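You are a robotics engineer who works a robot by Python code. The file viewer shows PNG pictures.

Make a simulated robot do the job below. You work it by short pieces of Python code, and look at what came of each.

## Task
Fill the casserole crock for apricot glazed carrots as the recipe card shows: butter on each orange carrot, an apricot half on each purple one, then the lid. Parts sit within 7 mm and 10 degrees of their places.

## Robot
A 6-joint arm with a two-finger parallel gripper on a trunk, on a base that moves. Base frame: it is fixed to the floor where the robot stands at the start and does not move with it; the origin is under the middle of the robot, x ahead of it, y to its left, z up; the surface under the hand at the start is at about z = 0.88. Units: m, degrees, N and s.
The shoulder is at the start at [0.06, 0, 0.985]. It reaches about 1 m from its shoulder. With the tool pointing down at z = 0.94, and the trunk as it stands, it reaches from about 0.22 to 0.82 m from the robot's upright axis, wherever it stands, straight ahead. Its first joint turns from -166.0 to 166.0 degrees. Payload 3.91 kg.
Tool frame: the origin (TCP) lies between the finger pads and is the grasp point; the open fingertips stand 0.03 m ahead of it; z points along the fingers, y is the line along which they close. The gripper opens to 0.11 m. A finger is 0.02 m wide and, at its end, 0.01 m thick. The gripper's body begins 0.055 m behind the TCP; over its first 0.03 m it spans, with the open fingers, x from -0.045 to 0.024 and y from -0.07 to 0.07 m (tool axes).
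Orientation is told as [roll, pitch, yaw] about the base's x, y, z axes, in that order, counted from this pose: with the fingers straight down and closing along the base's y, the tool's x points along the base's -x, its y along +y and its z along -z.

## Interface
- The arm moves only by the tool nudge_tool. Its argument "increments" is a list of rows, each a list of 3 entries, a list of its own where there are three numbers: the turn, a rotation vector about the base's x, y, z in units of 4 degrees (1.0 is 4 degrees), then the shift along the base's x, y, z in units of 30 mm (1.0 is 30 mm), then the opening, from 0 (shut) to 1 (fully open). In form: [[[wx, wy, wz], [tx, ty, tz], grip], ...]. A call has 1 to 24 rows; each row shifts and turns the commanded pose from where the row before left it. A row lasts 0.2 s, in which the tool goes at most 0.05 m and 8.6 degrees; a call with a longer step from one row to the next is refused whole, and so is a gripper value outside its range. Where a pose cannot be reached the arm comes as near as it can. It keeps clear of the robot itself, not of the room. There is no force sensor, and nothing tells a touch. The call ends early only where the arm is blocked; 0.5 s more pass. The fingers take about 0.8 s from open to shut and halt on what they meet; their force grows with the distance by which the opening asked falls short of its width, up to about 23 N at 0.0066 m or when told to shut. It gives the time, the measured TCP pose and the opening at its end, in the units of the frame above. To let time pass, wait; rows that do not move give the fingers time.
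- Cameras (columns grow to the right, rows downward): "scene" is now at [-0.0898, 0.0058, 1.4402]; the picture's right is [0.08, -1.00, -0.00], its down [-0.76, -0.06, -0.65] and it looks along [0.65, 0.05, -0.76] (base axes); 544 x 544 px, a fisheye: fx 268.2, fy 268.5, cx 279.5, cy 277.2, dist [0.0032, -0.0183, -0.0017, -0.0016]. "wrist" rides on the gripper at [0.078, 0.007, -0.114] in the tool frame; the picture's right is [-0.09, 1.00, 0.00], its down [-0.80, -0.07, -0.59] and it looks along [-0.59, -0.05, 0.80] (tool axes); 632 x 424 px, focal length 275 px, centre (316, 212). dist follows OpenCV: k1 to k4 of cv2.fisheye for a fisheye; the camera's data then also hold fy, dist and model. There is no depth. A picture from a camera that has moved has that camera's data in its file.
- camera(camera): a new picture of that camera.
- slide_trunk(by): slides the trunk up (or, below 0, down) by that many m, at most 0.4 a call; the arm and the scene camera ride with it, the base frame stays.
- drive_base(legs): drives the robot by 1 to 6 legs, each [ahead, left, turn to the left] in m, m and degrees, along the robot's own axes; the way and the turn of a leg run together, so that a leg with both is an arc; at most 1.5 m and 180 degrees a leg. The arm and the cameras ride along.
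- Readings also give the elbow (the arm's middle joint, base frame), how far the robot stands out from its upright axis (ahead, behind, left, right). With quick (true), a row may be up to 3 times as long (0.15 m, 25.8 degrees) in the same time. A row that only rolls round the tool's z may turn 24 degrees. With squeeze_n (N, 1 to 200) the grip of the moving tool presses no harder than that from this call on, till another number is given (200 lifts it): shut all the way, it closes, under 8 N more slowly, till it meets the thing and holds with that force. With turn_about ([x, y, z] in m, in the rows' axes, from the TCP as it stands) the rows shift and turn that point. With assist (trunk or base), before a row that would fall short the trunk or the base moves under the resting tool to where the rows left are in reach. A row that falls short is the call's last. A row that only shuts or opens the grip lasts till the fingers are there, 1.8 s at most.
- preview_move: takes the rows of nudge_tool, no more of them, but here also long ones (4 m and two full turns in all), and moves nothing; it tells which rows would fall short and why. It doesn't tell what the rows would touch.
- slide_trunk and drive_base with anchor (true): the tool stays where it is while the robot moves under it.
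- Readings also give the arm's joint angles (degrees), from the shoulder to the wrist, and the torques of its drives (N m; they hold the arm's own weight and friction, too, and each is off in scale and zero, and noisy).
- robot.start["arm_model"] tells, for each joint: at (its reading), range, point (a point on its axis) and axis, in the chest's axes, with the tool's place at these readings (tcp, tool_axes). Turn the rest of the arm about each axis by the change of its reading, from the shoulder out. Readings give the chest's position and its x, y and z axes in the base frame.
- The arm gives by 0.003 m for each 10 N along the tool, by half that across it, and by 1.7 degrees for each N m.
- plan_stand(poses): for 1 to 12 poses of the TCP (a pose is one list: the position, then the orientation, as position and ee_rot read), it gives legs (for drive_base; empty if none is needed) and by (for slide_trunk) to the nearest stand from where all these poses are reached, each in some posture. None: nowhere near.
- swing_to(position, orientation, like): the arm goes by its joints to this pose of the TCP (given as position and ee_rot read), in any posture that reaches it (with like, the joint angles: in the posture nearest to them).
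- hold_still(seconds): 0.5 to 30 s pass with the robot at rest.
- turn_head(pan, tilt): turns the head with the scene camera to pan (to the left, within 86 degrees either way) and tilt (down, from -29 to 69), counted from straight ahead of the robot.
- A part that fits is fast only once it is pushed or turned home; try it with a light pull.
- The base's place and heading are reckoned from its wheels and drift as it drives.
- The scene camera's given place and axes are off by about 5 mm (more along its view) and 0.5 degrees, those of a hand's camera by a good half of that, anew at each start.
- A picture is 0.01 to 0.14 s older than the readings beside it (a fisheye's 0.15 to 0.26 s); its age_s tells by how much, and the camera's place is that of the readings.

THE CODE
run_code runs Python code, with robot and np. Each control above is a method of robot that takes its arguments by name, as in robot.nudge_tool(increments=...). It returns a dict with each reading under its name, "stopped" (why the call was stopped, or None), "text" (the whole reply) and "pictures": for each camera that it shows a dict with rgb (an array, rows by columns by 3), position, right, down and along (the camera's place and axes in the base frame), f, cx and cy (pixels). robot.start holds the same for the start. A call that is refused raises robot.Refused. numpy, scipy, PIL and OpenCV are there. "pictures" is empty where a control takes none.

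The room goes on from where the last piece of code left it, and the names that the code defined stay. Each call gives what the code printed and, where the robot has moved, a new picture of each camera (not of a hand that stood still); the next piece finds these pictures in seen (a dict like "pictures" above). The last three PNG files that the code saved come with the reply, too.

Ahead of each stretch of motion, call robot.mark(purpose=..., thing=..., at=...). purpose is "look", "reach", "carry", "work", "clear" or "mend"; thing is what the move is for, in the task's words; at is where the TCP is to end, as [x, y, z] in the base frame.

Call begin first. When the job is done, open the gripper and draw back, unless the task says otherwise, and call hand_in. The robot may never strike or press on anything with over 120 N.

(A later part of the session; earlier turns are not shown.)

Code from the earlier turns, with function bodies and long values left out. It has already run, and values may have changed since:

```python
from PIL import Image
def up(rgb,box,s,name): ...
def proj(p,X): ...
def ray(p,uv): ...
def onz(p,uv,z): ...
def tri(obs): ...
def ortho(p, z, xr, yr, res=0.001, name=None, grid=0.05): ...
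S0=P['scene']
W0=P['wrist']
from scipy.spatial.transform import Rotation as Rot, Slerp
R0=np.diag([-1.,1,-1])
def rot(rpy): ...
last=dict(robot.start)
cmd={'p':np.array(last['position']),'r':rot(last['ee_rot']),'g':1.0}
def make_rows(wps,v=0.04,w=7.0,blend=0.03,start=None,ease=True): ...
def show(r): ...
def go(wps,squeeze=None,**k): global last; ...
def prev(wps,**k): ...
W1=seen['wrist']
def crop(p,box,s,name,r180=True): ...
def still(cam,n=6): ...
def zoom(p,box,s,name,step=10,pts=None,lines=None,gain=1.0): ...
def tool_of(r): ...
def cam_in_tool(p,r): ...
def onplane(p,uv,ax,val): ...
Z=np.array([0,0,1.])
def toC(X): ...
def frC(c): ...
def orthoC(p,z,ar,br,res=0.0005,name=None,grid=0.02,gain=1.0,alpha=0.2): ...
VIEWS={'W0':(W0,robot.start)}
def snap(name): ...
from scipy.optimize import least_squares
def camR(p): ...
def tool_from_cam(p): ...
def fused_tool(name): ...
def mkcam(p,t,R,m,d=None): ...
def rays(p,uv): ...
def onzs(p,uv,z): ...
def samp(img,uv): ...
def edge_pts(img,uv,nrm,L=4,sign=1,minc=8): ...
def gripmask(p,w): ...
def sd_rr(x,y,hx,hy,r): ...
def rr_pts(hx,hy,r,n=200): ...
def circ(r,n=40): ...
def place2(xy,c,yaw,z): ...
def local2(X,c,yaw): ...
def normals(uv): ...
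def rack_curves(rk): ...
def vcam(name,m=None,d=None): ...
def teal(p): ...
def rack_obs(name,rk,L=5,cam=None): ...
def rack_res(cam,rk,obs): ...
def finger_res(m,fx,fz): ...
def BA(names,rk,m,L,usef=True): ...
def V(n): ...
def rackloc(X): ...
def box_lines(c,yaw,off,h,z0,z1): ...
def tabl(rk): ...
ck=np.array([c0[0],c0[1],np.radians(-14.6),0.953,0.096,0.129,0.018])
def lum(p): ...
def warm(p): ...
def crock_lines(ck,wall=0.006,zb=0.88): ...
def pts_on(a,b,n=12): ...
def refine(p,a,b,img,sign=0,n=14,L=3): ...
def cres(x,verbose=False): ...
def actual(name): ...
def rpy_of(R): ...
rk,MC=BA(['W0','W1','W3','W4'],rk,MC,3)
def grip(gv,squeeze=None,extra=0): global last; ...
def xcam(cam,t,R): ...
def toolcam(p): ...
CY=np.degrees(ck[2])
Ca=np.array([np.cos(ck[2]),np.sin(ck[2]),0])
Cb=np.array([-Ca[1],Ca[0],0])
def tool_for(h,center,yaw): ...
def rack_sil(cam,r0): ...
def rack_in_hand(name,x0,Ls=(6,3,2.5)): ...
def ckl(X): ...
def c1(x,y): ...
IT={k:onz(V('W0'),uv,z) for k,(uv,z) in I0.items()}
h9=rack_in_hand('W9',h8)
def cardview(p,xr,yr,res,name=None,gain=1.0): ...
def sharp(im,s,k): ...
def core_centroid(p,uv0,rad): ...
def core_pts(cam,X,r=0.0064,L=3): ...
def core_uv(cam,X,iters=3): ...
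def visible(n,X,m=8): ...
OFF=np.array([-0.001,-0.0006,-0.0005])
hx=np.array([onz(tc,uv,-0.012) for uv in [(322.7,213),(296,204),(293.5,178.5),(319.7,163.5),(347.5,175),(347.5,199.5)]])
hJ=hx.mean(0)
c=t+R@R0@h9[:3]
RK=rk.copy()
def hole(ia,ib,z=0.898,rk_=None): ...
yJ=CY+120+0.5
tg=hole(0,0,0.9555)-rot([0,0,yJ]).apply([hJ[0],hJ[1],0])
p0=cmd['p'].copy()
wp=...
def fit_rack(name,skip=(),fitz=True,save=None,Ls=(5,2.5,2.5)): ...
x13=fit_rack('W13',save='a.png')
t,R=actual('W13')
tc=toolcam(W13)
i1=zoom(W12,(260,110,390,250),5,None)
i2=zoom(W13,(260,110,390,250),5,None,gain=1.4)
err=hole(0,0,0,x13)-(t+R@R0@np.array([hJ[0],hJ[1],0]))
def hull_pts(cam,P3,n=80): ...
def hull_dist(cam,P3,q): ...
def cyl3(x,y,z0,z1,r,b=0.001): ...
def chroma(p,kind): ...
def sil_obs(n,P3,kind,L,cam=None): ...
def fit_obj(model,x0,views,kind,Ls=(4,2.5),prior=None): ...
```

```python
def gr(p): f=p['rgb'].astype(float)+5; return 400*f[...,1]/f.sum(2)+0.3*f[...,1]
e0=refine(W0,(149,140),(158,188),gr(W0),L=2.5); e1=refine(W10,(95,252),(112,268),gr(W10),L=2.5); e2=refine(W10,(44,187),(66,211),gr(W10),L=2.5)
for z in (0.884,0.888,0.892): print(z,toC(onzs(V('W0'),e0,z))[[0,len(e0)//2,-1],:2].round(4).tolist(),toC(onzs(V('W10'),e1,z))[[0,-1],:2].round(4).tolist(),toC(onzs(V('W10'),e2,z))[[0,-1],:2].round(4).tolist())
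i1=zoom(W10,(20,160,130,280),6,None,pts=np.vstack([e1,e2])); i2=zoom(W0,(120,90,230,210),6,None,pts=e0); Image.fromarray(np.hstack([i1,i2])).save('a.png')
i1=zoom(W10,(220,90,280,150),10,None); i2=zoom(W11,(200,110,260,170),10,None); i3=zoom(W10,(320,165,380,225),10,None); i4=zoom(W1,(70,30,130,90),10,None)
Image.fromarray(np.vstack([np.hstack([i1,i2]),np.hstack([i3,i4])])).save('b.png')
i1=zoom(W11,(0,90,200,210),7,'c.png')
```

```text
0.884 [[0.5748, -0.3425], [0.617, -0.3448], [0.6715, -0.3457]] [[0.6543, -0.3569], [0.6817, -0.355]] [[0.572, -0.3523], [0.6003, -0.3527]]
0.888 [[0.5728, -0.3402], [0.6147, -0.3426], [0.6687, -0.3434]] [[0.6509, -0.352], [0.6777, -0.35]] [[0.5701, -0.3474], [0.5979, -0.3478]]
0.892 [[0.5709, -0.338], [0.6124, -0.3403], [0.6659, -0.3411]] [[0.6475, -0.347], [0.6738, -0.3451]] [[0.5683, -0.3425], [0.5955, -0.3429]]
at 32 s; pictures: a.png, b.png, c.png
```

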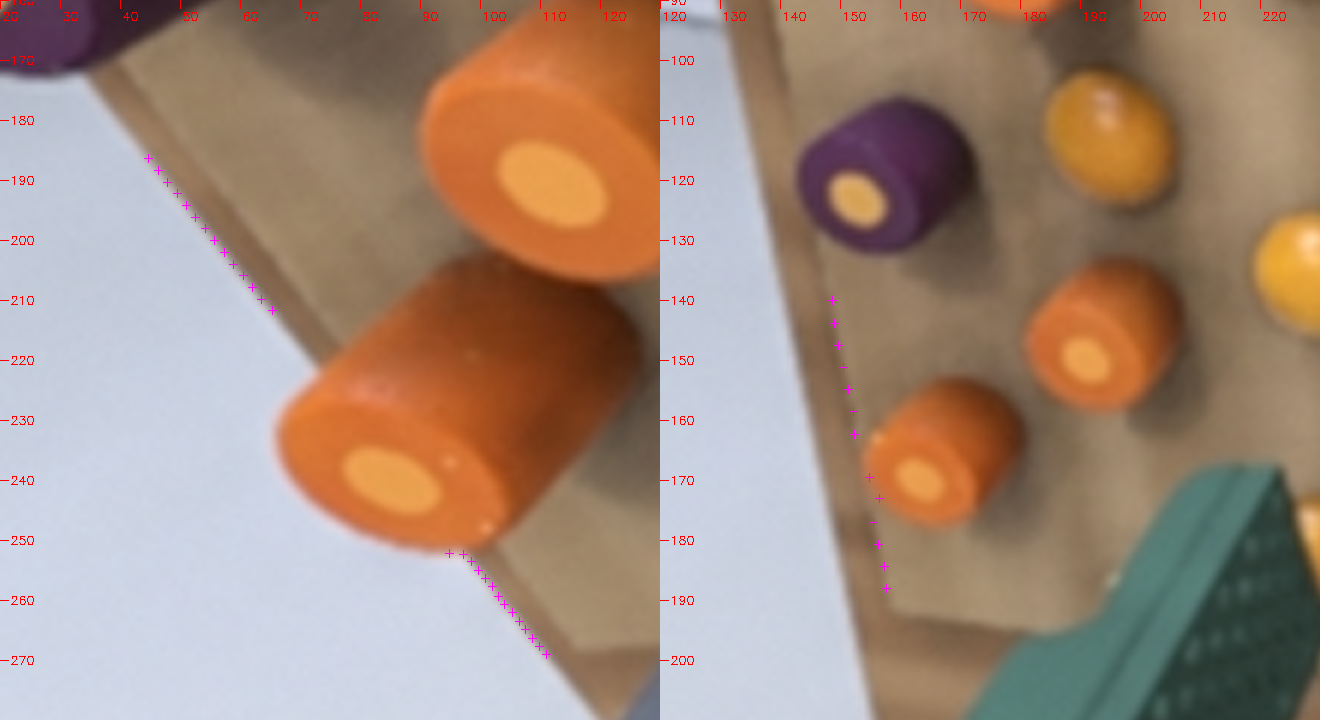

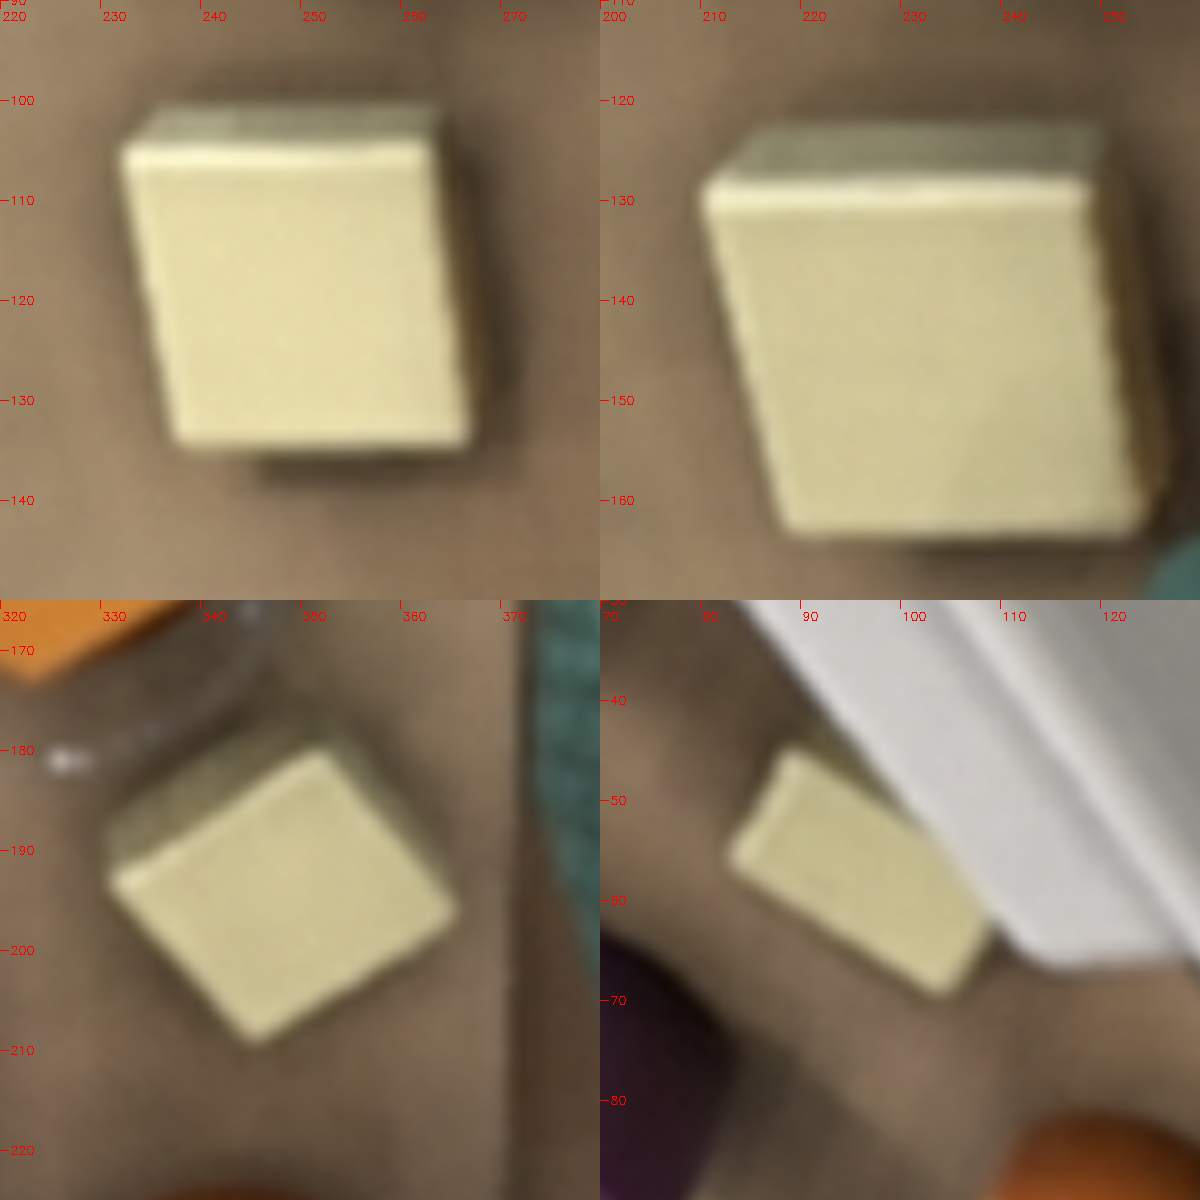

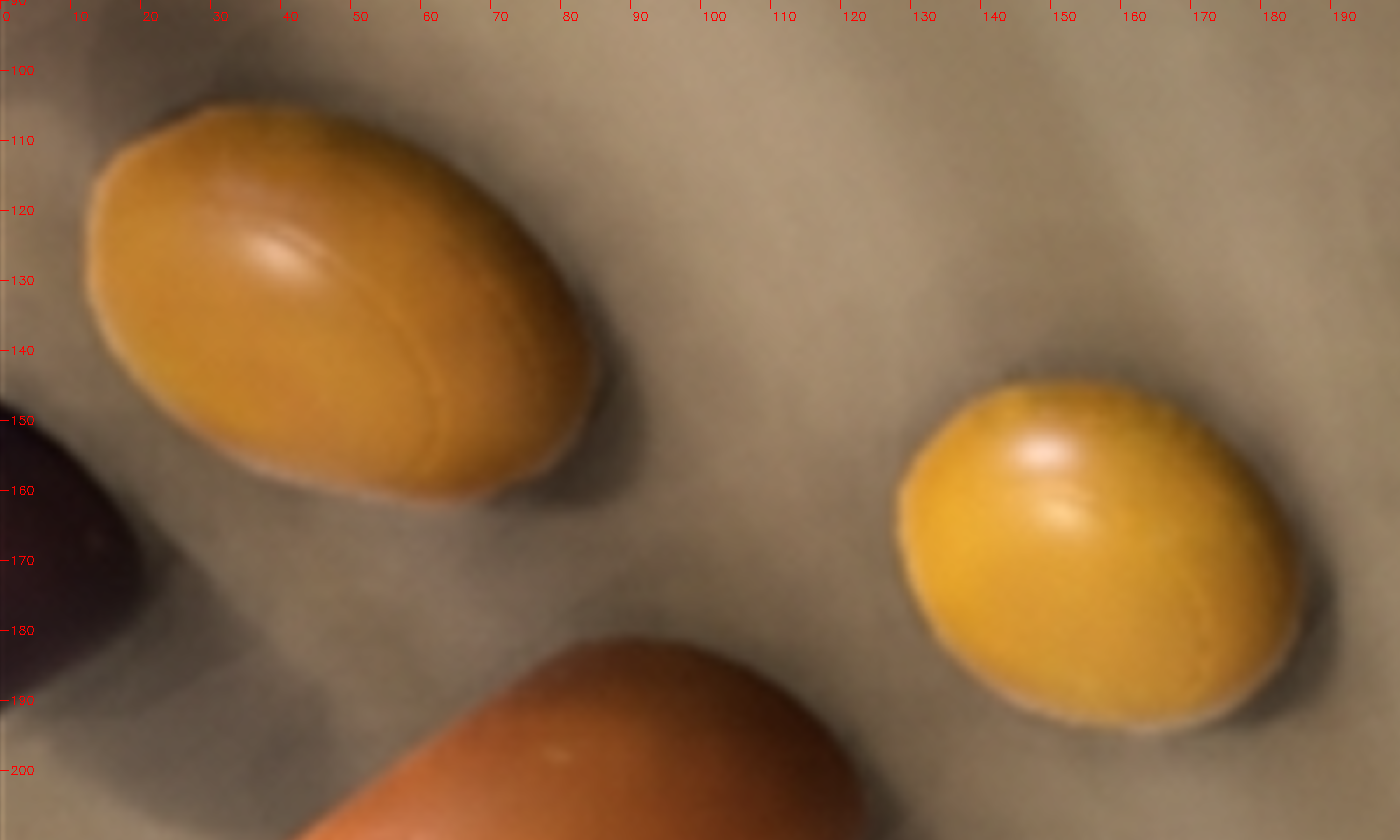

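```python
def T3(o,nm=''):
    X,e=tri([(V(n),uv) for n,uv in o]); print(nm,toC(X).round(4),[list(a) for a in e]); return X
T3([('W0',(158.6,191.8)),('W10',(115.8,268.3))],'board corner')
b1=T3([('W10',(352.2,179.8)),('W1',(89,44.5))],'B3 near'); b2=T3([('W10',(330.8,193)),('W1',(82.6,56))],'B3 right'); b3=T3([('W10',(345.4,209.6)),('W1',(104.3,70))],'B3 far')
print(np.linalg.norm(b1-b2),np.linalg.norm(b2-b3))
for n,top,bot in [('W10',(232,104.8),(236.2,100.2)),('W11',(210,128.5),(215.8,122.2))]:
    X=onz(V(n),top,0.8995); d=ray(V(n),bot); c=V(n)['position']; s_=((X-c)[:2]@d[:2])/(d[:2]@d[:2]); print(n,toC(X).round(4),toC(c+s_*d).round(4))
```

```text
board corner [ 0.6763 -0.3427  0.8891] [[np.float64(-0.0), np.float64(-0.1)], [np.float64(0.1), np.float64(0.1)]]
B3 near [ 0.5893 -0.0802  0.8997] [[np.float64(-0.0), np.float64(-0.4)], [np.float64(0.2), np.float64(0.3)]]
B3 right [ 0.601  -0.0987  0.8988] [[np.float64(0.0), np.float64(0.1)], [np.float64(-0.1), np.float64(-0.1)]]
B3 far [ 0.6198 -0.0874  0.8994] [[np.float64(0.0), np.float64(0.4)], [np.float64(-0.1), np.float64(-0.3)]]
0.02188737130663332 0.02193754958291578
W10 [ 0.5204 -0.1597  0.8995] [ 0.5205 -0.1596  0.8875]
W11 [ 0.5198 -0.1585  0.8995] [ 0.5199 -0.1584  0.8889]
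at 32 s; pictures: none, as the robot has not moved
```

```python
p0=cmd['p']+np.r_[err[:2],0]
go([(p0+[0,0,-0.003],None,None,0.004),([p0[0],p0[1],0.9325],None,None,0.005)]); snap('W14')
x14=fit_rack('W14'); t,R=actual('W14'); print((hole(0,0,0,x14)-(t+R@R0@np.array([hJ[0],hJ[1],0])))[:2]*1000,t-cmd['p']); print(last['joint torques'],VIEWS['W13'][1]['joint torques'])
i1=zoom(W13,(260,110,390,250),5,None,gain=1.4); i2=zoom(W14,(260,110,390,250),5,None,gain=1.4); Image.fromarray(np.hstack([i1,i2])).save('b.png')
```

```text
t 33.1 pos [0.5616, -0.0172, 0.9361] rot [0.0, 0.0, 105.3] w 0.0381 stop None J [-5.6, 35.5, 0.0, 84.5, 0.0, 60.0, -99.8]
W14 rack [-4.000e-04  5.000e-04  8.976e-01] -0.41 [0, 3, 34, 12, 15, 39, 40, 32, 14] 0.34
[ 0.28048853 -0.61453395] [-0.00170186  0.00025213  0.00290635]
[2.07, -16.12, -0.41, -6.0, -1.08, 0.04, -0.12] [0.05, -18.41, -0.37, -8.42, -1.11, -0.09, -0.07]
at 33 s; pictures: scene, wrist, b.png
```

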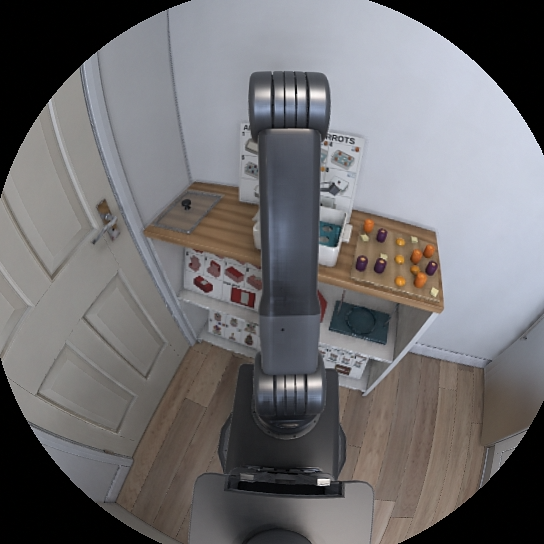

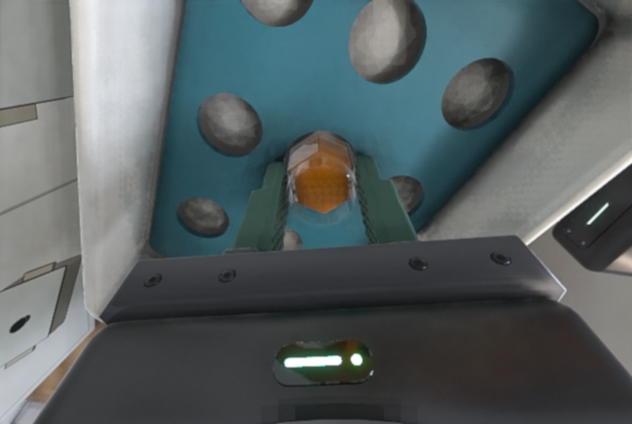

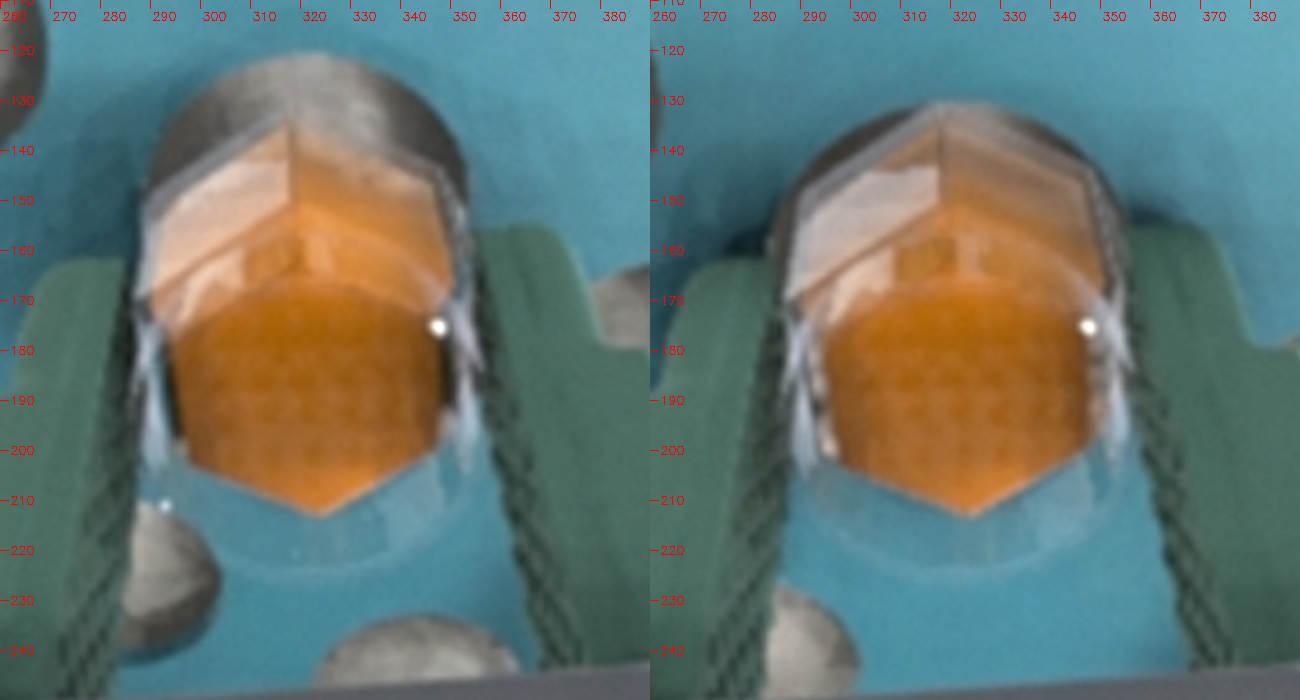

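```python
RK[:2]=(RK[:2]+x13[:2]+x14[:2])/3; RK[3]=0.8976; RK[2]=np.radians(CY-90-0.4); print(ckl(np.r_[RK[:2],RK[3]]))
import glob,os
print(sorted(glob.glob('*'))[:60])
print(last['text'])
for n in ('W3','W10','W11'): print(n,VIEWS[n][1]['position'],VIEWS[n][1]['stands out'],VIEWS[n][1]['joint angles'])
print(robot.start['stands out'])
zoom(S0,(380,30,450,200),6,'a.png',gain=1.5)
```

```text
[-1.000e-04  6.000e-04  8.976e-01]
['a.png', 'b.png', 'c.png', 'now.json', 'pics', 'printed.txt']
time: 33.1
position: [0.5616, -0.0172, 0.9361]
ee_rot: [0.0, 0.0, 105.3]
gripper_width: 0.0381
joint angles: [-5.6, 35.5, 0.0, 84.5, 0.0, 60.0, -99.8]
joint torques: [2.07, -16.12, -0.41, -6.0, -1.08, 0.04, -0.12]
elbow: [0.2658, 0.0186, 1.364]
joints allow a turn about the tool's z of: [270.0, -70.0]
trunk travel left (down, up): [-0.4, 0.14]
robot x, y, heading: [-0.001, 0.001, 0.1]
stands out: [0.621, 0.28, 0.28, 0.28]
chest position: [0.0013, -0.0013, 0.9846]
chest axes: [[1.0, 0.0001, -0.0008], [-0.0001, 1.0, -0.0003], [0.0008, 0.0003, 1.0]]
head pan, tilt: [4.5, 49.3]
W3 [0.5215, 0.2581, 1.021] [0.583, 0.28, 0.363, 0.28] [-36.2, 32.9, 0.0, 73.0, 0.0, 74.0, -39.3]
W10 [0.5119, -0.229, 0.9834] [0.584, 0.28, 0.28, 0.288] [19.3, 32.3, 0.0, 80.4, 0.1, 67.0, -4.0]
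W11 [0.5121, -0.2281, 0.9364] [0.587, 0.28, 0.28, 0.288] [19.3, 35.9, 0.0, 83.4, 0.1, 60.6, -4.0]
[0.465, 0.28, 0.28, 0.28]
at 33 s; pictures: a.png
```

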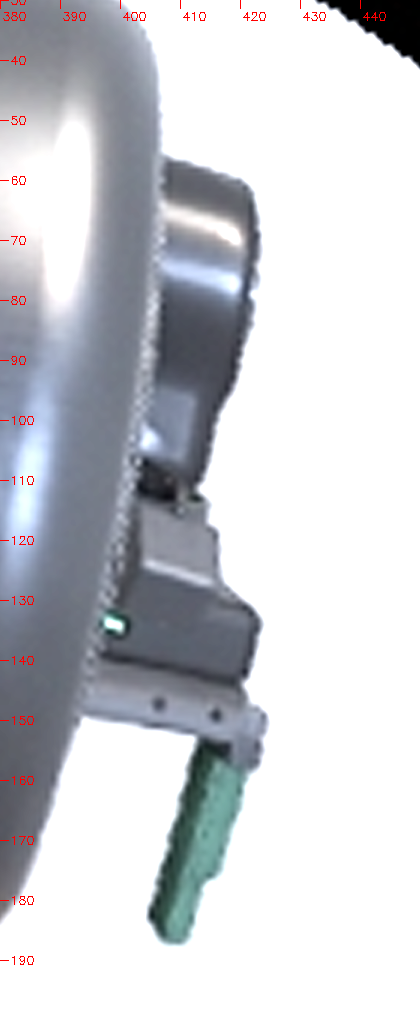

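```python
def arc_rows(p1,r1,g1=None,zc=1.02,rad=0.035,v=0.045,w=7.8,v0=0.02,v1=0.012,rs=0.03,re=0.03,acc=0.016,start=None):
    """up, over, down with rounded corners; turn happens between rs after the start and re before the end"""
    st=start or cmd; p0=np.array(st['p'],float); p1=np.array(p1,float); r0=st['r']; r1=r1 if isinstance(r1,Rot) else rot(r1); g0=st['g']; g1=g0 if g1 is None else g1
    a=np.r_[p0[:2],max(zc,p0[2])]; b=np.r_[p1[:2],max(zc,p1[2])]; D=np.linalg.norm(b-a); u=(b-a)/max(D,1e-9)
    pts=[p0]
    ra=min(rad,a[2]-p0[2]); rb=min(rad,b[2]-p1[2]); ha=min(rad*1.3,D/2); tt=np.linspace(0,1,15)[:,None]
    pts+=list((1-tt)**2*(a-[0,0,ra])+2*tt*(1-tt)*a+tt**2*(a+u*ha))
    pts+=list((1-tt)**2*(b-u*ha)+2*tt*(1-tt)*b+tt**2*(b-[0,0,rb])); pts.append(p1)
    pts=np.array(pts); s=np.r_[0,np.cumsum(np.linalg.norm(np.diff(pts,axis=0),axis=1))]; Ltot=s[-1]
    S=np.linspace(0,Ltot,600); ang=np.degrees((r1*r0.inv()).magnitude())
    span=max(Ltot-rs-re,1e-3); fr=np.clip((S-rs)/span,0,1); e=0.15
    dens=np.clip(np.minimum(fr,1-fr)/e,0,1); F=np.cumsum(dens); F/=F[-1]; dF=np.gradient(F,S)
    vv=np.minimum(v,w/np.maximum(ang*dF,1e-6))
    vv=np.minimum(vv,np.sqrt((v0*0.5)**2+2*acc*S)); vv=np.minimum(vv,np.sqrt((v1*0.5)**2+2*acc*0.5*(Ltot-S)))
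    T=np.r_[0,np.cumsum(np.diff(S)/((vv[1:]+vv[:-1])/2))]; n=int(np.ceil(T[-1])); sk=np.interp(np.arange(1,n+1)*T[-1]/n,T,S)
    sl=Slerp([0,1],Rot.concatenate([r0,r1])); rows=[]; pp=p0; rr=r0; path=[]
    for x in sk:
        p=np.array([np.interp(x,s,pts[:,j]) for j in range(3)]); f=float(np.clip(np.interp(x,S,F),0,1)); r=sl(f)
        rows.append([[float(c) for c in np.degrees((r*rr.inv()).as_rotvec())/4],[float(c) for c in (p-pp)/0.03],float(g0+(g1-g0)*min(1,f*1.6))]); pp=p; rr=r; path.append((p,r))
    return rows,{'p':p1,'r':r1,'g':g1},path
def run_rows(rows,end,squeeze=None):
    global last
    for i in range(0,len(rows),24):
        kw={} if squeeze is None else {'squeeze_n':squeeze}
        last=robot.nudge_tool(increments=rows[i:i+24],**kw)
        if last['stopped']:
            show(last); print(last['text']); cmd.update(p=np.array(last['position']),r=rot(last['ee_rot'])); raise RuntimeError('stopped')
    cmd.update(end); show(last)
def arc(p1,r1,g1=None,**k):
    rows,end,path=arc_rows(p1,r1,g1,**k); tx=robot.preview_move(increments=rows[:24])['text']
    if 'every row is in reach' not in tx: print(tx); raise RuntimeError('preview')
    run_rows(rows,end)
NV=[20]
def look():
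    NV[0]+=1; n='V%d'%NV[0]; snap(n); return n
CAR={'O1':[0.3884,-0.3655],'O2':[0.4871,-0.3811],'O3':[0.5172,-0.4393],'O4':[0.6182,-0.2422],'P1':[0.4407,-0.4224],'P2':[0.4346,-0.2471],'P3':[0.4391,-0.1909],'P4':[0.5727,-0.2798]}
ZT=0.925; OFF=np.array([-0.0009,-0.0002,-0.0003])
def car_in_hand(n,X):
    """carrot top centre: world and hand frame"""
    c=core_uv(V(n),X); t,R=actual(n); Rh=R@R0
    if c is None: return None,None
    return c[1],Rh.T@(c[1]-t)
def tcp_for(top,r,depth=0.019):
    # fingertips `depth` below the top, on the carrot's axis
    return np.array(top)-[0,0,depth]+r.apply([0,0,0.03])*np.array([0.6,0.6,1])
robot.mark(purpose='clear',thing='glaze jar',at=(cmd['p']+[0,0,0.07]).tolist())
grip(0.05/0.11); nJ=look()
r1=rot([0,-15,5]); top=np.r_[CAR['O4'],ZT]; g=tcp_for(top,r1); print(g)
robot.mark(purpose='reach',thing='orange carrot',at=g.tolist())
arc(g-OFF,r1,0.048/0.11,zc=1.005,rs=0.035,re=0.03)
n=look(); print(car_in_hand(n,top),actual(n)[0]-cmd['p'])
```

```text
t 34.6 pos [0.5604, -0.0182, 0.9326] rot [0.1, -0.1, 105.3] w 0.0502 stop None J [-5.4, 35.7, 0.0, 84.5, 0.1, 59.8, -99.9]
[ 0.61355899 -0.24260604  0.93497777]
t 38.5 pos [0.6138, -0.2449, 0.9356] rot [0.1, -15.2, 4.9] w 0.048 stop None J [19.8, 42.1, 0.0, 72.4, 8.2, 51.8, -29.0]
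(array([ 0.61892509, -0.24350818,  0.925     ]), array([ 0.00248346,  0.00040912, -0.01176752])) [-0.00095405 -0.00199459  0.000429  ]
at 39 s; pictures: scene, wrist
```

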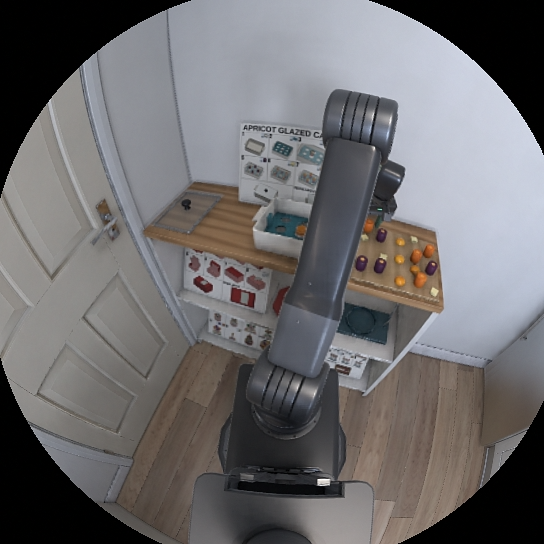

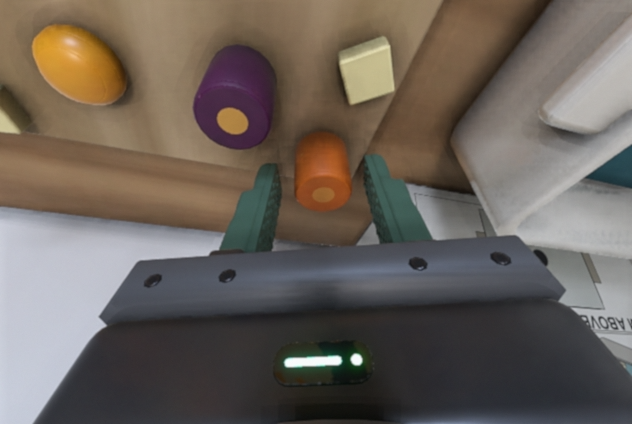

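```python
FLOOR=0.887; BOARD=0.889; HC=0.036
def handcam(n): return toolcam(VIEWS[n][0])
def core_hand(n,h,axis):
    """core centre in the hand frame, on the plane through h normal to axis"""
    Rz=Rot.align_vectors([axis],[[0,0,1]])[0].as_matrix(); cam=xcam(handcam(n),np.zeros(3),Rz)
    c=core_uv(cam,Rz.T@h); return None if c is None else Rz@c[1]
HELD={}
def close_on_carrot(top):
    grip(0.0,12); n=look(); t,R=actual(n); Rh=cmd['r'].as_matrix()
    axis=Rh.T@Z; h0=Rh.T@(np.array(top)-(t*0.5+(cmd['p']+OFF)*0.5)); h=core_hand(n,h0,axis)
    print('in hand',None if h is None else (h*1000).round(1),(h0*1000).round(1))
    assert 0.026<last['gripper_width']<0.033 and h is not None
    HELD.update(h=h,axis=axis,n=n,zpick=cmd['p'][2])
FILLED=[(0,0)]
def carry_carrot(ia,ib,r1,name,zc=1.022):
    tg=hole(ia,ib,0.8976+0.006+HC)-r1.apply(HELD['h'])
    robot.mark(purpose='carry',thing=name,at=[float(tg[0]),float(tg[1]),float(HELD['zpick']-0.002)])
    arc(tg-OFF,r1,zc=zc,rs=0.04,re=0.04,v0=0.016,v1=0.014); HELD['hole']=(ia,ib)
    return measure_over()
def measure_over():
    n=look(); ia,ib=HELD['hole']; x=fit_rack(n,skip=FILLED); t,R=actual(n); Rh=R@R0
    h=core_hand(n,HELD['h'],HELD['axis']); bot=t+Rh@(h-HELD['axis']*HC)
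    err=hole(ia,ib,bot[2],x)-bot; print('slip',((h-HELD['h'])*1000).round(1),'err',(err*1000).round(1),'off',((t-cmd['p'])*1000).round(1),'bottom z',bot[2].round(4))
    cam=V(n); top=t+Rh@h
    i1=zoom(VIEWS[HELD['n']][0],(265,110,385,235),5,None,gain=1.3)
    i2=zoom(VIEWS[n][0],(265,110,385,235),5,None,gain=1.5,lines=[proj(cam,place2(circ(0.015),bot,0,bot[2])),proj(cam,place2(circ(0.015),top,0,top[2])),proj(cam,place2(circ(x[7]),hole(ia,ib,0,x),0,x[3]))])
    Image.fromarray(np.hstack([i1,i2])).save('a.png'); HELD['err']=err; HELD['x']=x; return err
close_on_carrot(top)
carry_carrot(1,-1,rot([0,-15,-15]),'orange carrot')
```

```text
t 39.9 pos [0.6135, -0.2448, 0.9358] rot [0.4, -15.1, 4.8] w 0.0307 stop None J [19.8, 42.1, 0.0, 72.3, 8.3, 52.2, -29.0]
in hand [  2.1  -0.  -11.2] [  1.6   0.8 -11.1]
t 42.2 pos [0.5924, -0.0982, 0.9516] rot [0.2, -15.1, -15.0] w 0.0307 stop None J [2.4, 33.5, 0.0, 87.1, -4.4, 44.5, 15.4]
V24 rack [ 1.100e-03 -4.000e-04  8.976e-01] -0.39 [0, 18, 37, 0, 38, 0, 40, 21] 0.25
slip [-0.  0.  0.] err [ 0.2 -1.5  0. ] off [-0.4 -0.1  0.9] bottom z 0.9048
at 42 s; pictures: scene, wrist, a.png
```

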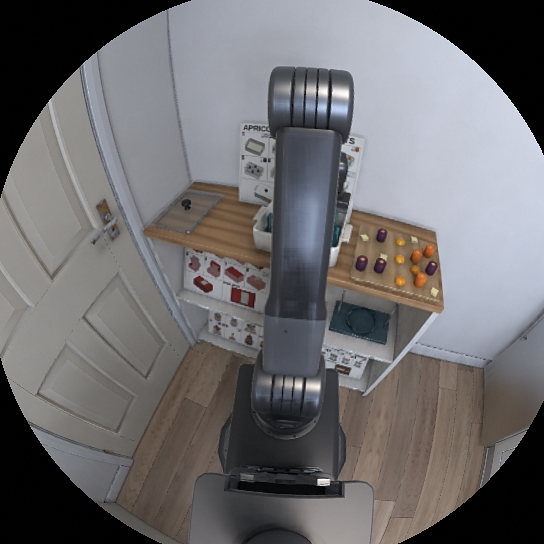

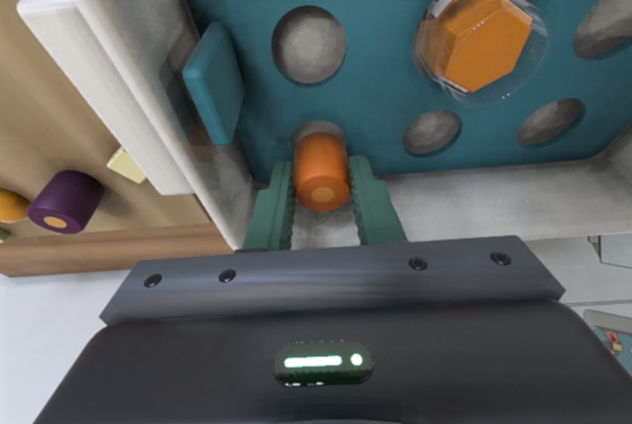

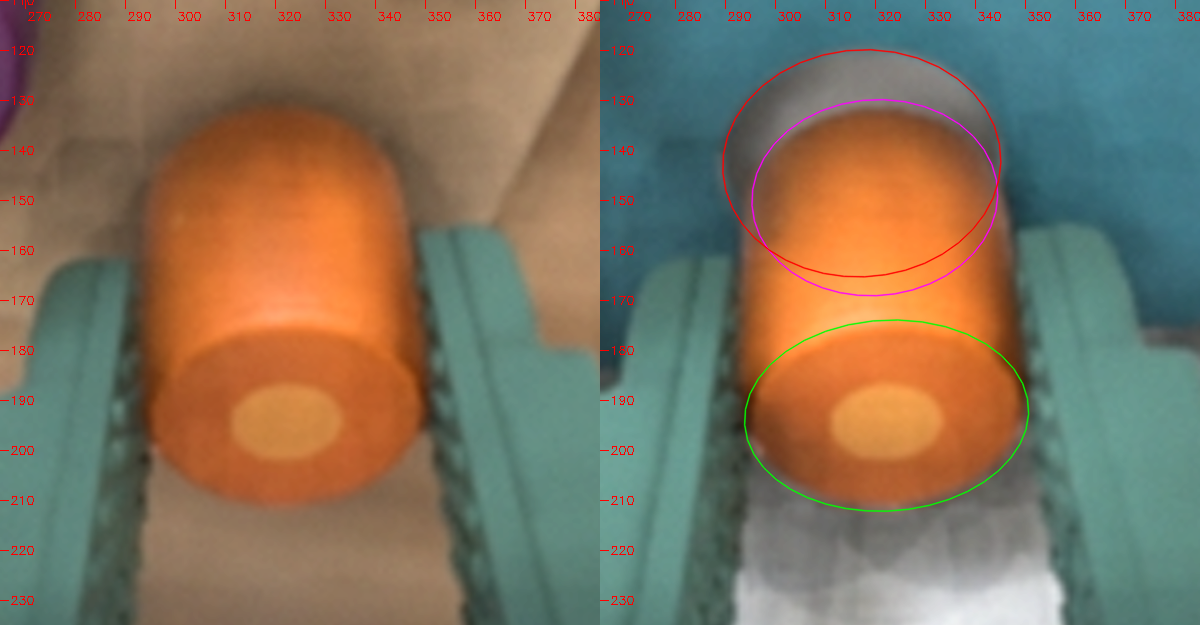

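```python
def insert():
    p0=cmd['p']+np.r_[HELD['err'][:2],0]; zt=HELD['zpick']-0.002
    go([(p0+[0,0,-0.003],None,None,0.004),([p0[0],p0[1],zt],None,None,0.006)]); n=look()
    x=fit_rack(n,skip=FILLED+[HELD['hole']]); t,R=actual(n); Rh=R@R0; h=core_hand(n,HELD['h'],HELD['axis']); top=t+Rh@h
    dz=t[2]-cmd['p'][2]; e=(top-hole(*HELD['hole'],x[3]+0.0254,x))*1000
    print('slip',((h-HELD['h'])*1000).round(1),'top rel. seat',e.round(1),'dz',round(dz*1000,1))
    return np.linalg.norm(h-HELD['h'])<0.002 and e[2]<2.5
def release(name,wd=0.041):
    robot.mark(purpose='clear',thing=name,at=(cmd['p']+[0,0,0.07]).tolist())
    grip(wd/0.11); n=look(); return n
ok=insert(); print(ok)
```

```text
t 43.4 pos [0.5918, -0.1011, 0.9338] rot [0.2, -15.1, -15.0] w 0.0307 stop None J [2.8, 34.9, 0.0, 88.1, -4.5, 42.1, 15.2]
V25 rack [ 1.100e-03 -4.000e-04  8.971e-01] -0.39 [0, 14, 37, 0, 38, 0, 40] 0.29
slip [ 0.  0. -0.] top rel. seat [-1.1 -1.2  0.7] dz 0.2
True
at 43 s; pictures: scene, wrist
```

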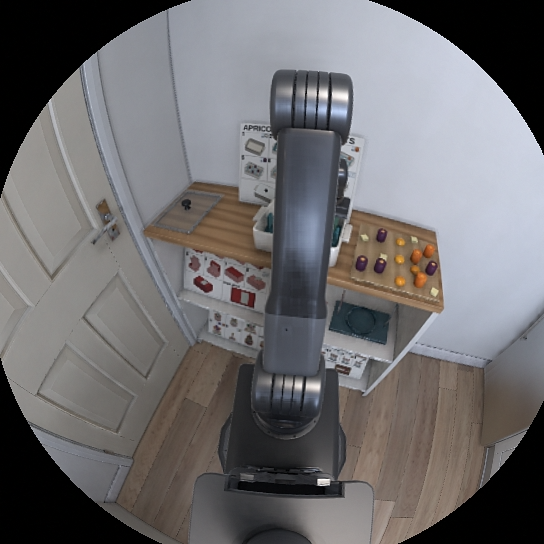

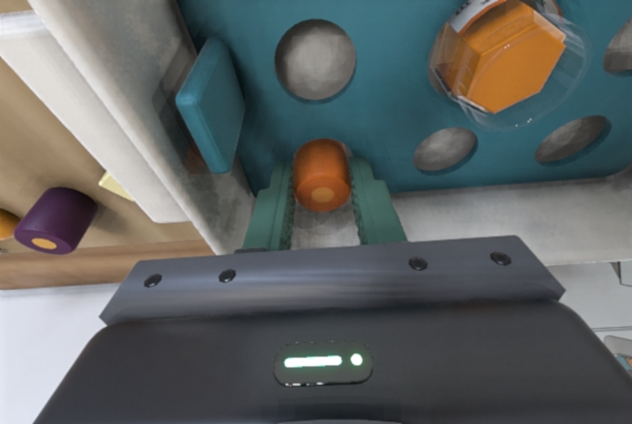

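```python
def reach_carrot(k,yaw,name,pitch=0,opening=0.046):
    r1=rot([0,pitch,yaw]); top=np.r_[CAR[k],ZT]; g=tcp_for(top,r1)
    robot.mark(purpose='reach',thing=name,at=g.tolist())
    arc(g-OFF,r1,opening/0.11,zc=1.005,rs=0.035,re=0.03)
    n=look(); w_,h=car_in_hand(n,top); print(k,'seen',w_,None if h is None else (h*1000).round(1),((actual(n)[0]-cmd['p'])*1000).round(1))
    assert h is not None and abs(h[1])<0.003 and abs(h[0])<0.004
    return w_
nrel=release('orange carrot'); FILLED.append((1,-1))
top=reach_carrot('O2',-15,'orange carrot'); close_on_carrot(top)
carry_carrot(1,1,rot([0,0,-15]),'orange carrot')
```

```text
t 44.2 pos [0.5923, -0.1012, 0.935] rot [0.2, -15.0, -15.0] w 0.041 stop None J [2.7, 34.9, 0.0, 88.1, -4.5, 42.2, 15.3]
t 47.8 pos [0.4871, -0.3824, 0.9365] rot [0.2, -0.1, -15.1] w 0.0458 stop None J [35.3, 43.1, 0.0, 70.6, 0.1, 66.0, -20.1]
O2 seen [ 0.48767677 -0.38108075  0.925     ] [  0.3   1.  -11.4] [-0.9 -1.1  0.1]
t 49.0 pos [0.4868, -0.3824, 0.9366] rot [0.2, 0.2, -15.2] w 0.0309 stop None J [35.4, 43.2, 0.0, 70.5, 0.1, 66.4, -20.2]
in hand [  0.3  -0.  -11. ] [  0.5   0.6 -11. ]
t 53.2 pos [0.6326, 0.0348, 0.9506] rot [0.0, -0.1, -15.3] w 0.0304 stop None J [-10.1, 42.1, 0.0, 69.8, -0.1, 67.8, 25.3]
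V29 rack [ 1.300e-03 -7.000e-04  8.982e-01] -0.48 [0, 42, 9, 0, 39, 4, 38] 0.27
slip [0. 0. 0.] err [ 2.4 -1.6  0. ] off [-2.4 -0.3  0.3] bottom z 0.9042
at 53 s; pictures: scene, wrist, a.png
```

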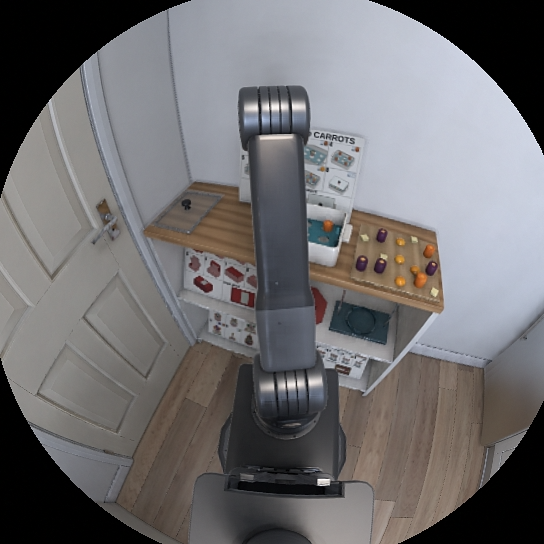

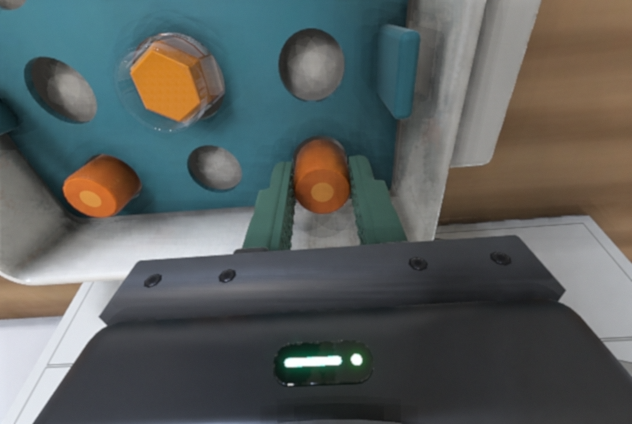

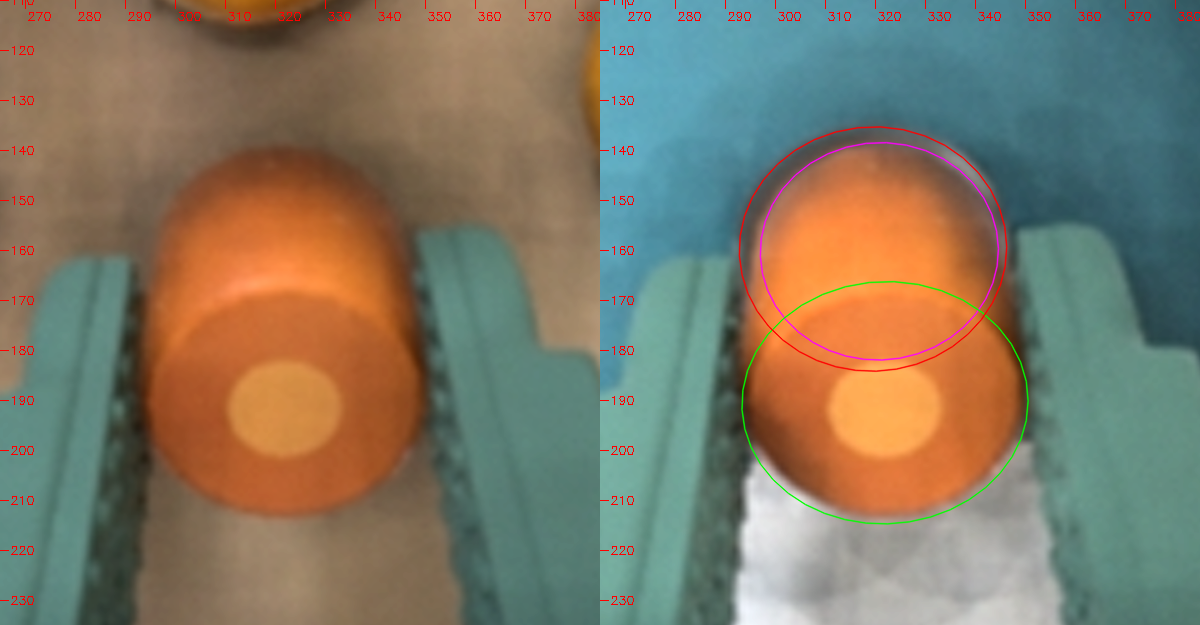

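```python
RK[:2]=ck[:2]+0.0012*Ca[:2]-0.0005*Cb[:2]
HELD['err']=HELD['err']*0.8
ok=insert(); print(ok)
if ok:
    nrel=release('orange carrot'); FILLED.append((1,1))
    top=reach_carrot('O3',-15,'orange carrot'); close_on_carrot(top)
    carry_carrot(-1,1,rot([0,0,-15]),'orange carrot')
```

```text
t 54.6 pos [0.635, 0.0343, 0.9344] rot [0.0, -0.1, -15.3] w 0.0304 stop None J [-10.0, 43.6, 0.0, 70.2, -0.1, 66.0, 25.2]
V30 rack [ 1.10e-03 -3.00e-04  8.97e-01] -0.48 [0, 42, 0, 38, 0, 34] 0.31
slip [0.1 0.  0. ] top rel. seat [0.5 0.7 0.9] dz 0.1
True
t 55.4 pos [0.635, 0.0345, 0.9346] rot [0.0, -0.1, -15.3] w 0.0404 stop None J [-10.0, 43.6, 0.0, 70.1, -0.1, 66.1, 25.3]
t 59.7 pos [0.5174, -0.439, 0.9377] rot [-0.1, -0.2, -15.2] w 0.0456 stop None J [37.9, 50.1, 0.0, 57.2, 0.0, 72.3, -22.8]
O3 seen [ 0.51796015 -0.43927931  0.925     ] [  1.1  -1.1 -13. ] [-0.9  1.2  1.7]
t 60.9 pos [0.5179, -0.439, 0.9374] rot [0.1, 0.0, -15.1] w 0.0308 stop None J [37.9, 50.3, 0.0, 56.9, 0.1, 72.8, -22.8]
in hand [ -0.5   0.1 -11.7] [  0.8  -0.4 -11.7]
t 65.3 pos [0.5285, 0.063, 0.9525] rot [0.1, 0.1, -15.1] w 0.0307 stop None J [-15.5, 31.0, 0.0, 88.6, 0.1, 60.3, 30.5]
V34 rack [ 2.100e-03 -8.000e-04  8.967e-01] -0.55 [3, 28, 27, 0, 27, 37] 0.29
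slip [ 0.1 -0.   0. ] err [ 0.8 -1.1  0. ] off [-0.6  0.3  0.7] bottom z 0.9046
at 65 s; pictures: scene, wrist, a.png
```

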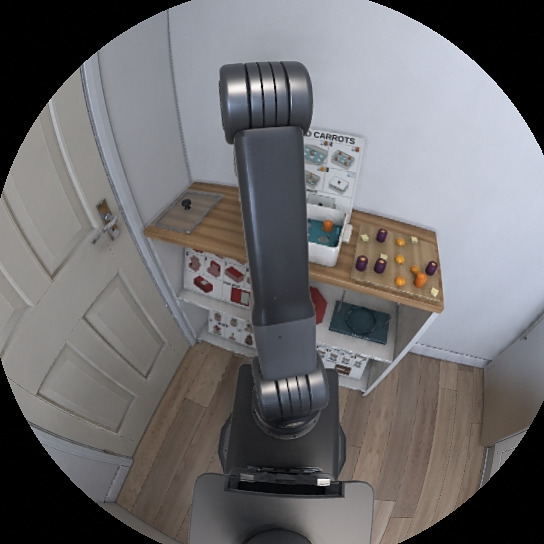

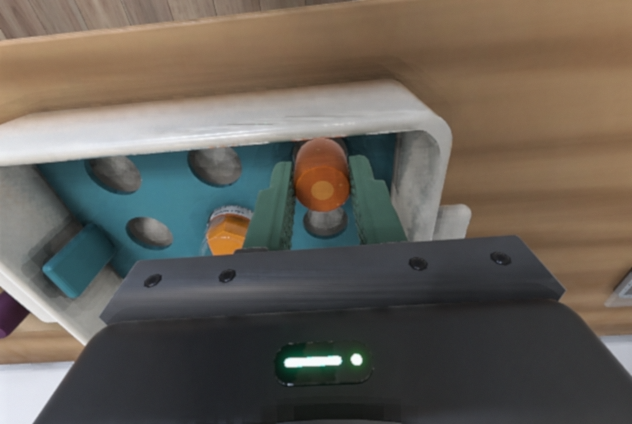

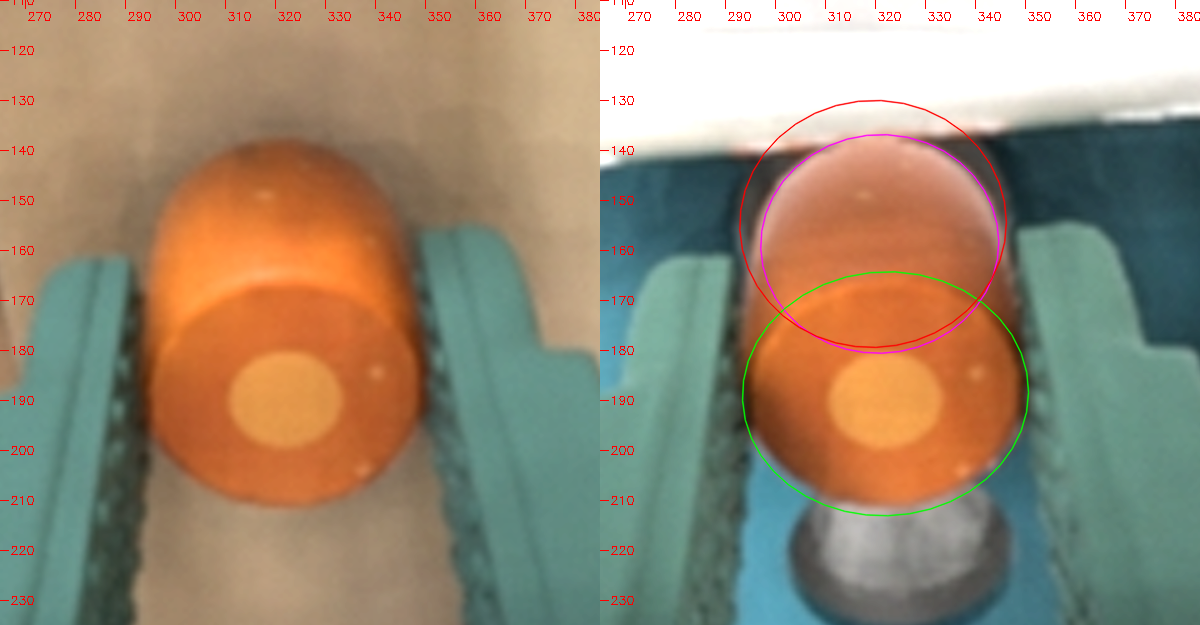

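```python
HELD['err']=HELD['err']*0.6
ok=insert(); print(ok)
if ok:
    nrel=release('orange carrot'); FILLED.append((-1,1))
    top=reach_carrot('O1',-15,'orange carrot'); close_on_carrot(top)
    carry_carrot(-1,-1,rot([0,0,-15]),'orange carrot')
```

```text
t 66.5 pos [0.5276, 0.0625, 0.9359] rot [0.1, 0.1, -15.1] w 0.0307 stop None J [-15.5, 32.4, 0.0, 89.6, 0.1, 57.9, 30.5]
V35 rack [ 1.400e-03 -5.000e-04  8.967e-01] -0.48 [18, 25, 0, 24, 19] 0.26
slip [ 0. -0.  0.] top rel. seat [-1.   0.2  2.3] dz 1.7
True
t 67.3 pos [0.5285, 0.0626, 0.9346] rot [0.1, 0.1, -15.1] w 0.0406 stop None J [-15.5, 32.4, 0.0, 89.7, 0.1, 57.8, 30.5]
t 71.5 pos [0.3883, -0.365, 0.9359] rot [0.2, 0.1, -15.0] w 0.0458 stop None J [40.5, 34.3, 0.0, 86.2, 0.1, 59.5, -25.5]
O1 seen [ 0.38805862 -0.3650738   0.925     ] [  0.3  -0.1 -11.3] [-1.6  0.3 -0. ]
t 72.9 pos [0.3886, -0.3639, 0.9369] rot [0.1, -0.2, -15.0] w 0.0306 stop None J [40.5, 34.1, 0.0, 86.5, 0.2, 59.3, -25.6]
in hand [  0.1  -0.  -11.2] [  0.1  -0.5 -11.2]
t 76.7 pos [0.4902, -0.074, 0.9522] rot [0.1, -0.1, -15.0] w 0.0306 stop None J [1.2, 27.2, 0.0, 94.8, 0.1, 57.8, 13.8]
V39 rack [1.400e-03 4.000e-04 8.978e-01] -0.37 [37, 28, 0, 2, 21] 0.28
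slip [0.1 0.  0. ] err [0.4 1.6 0. ] off [-1.  -1.1  1. ] bottom z 0.9049
at 77 s; pictures: scene, wrist, a.png
```

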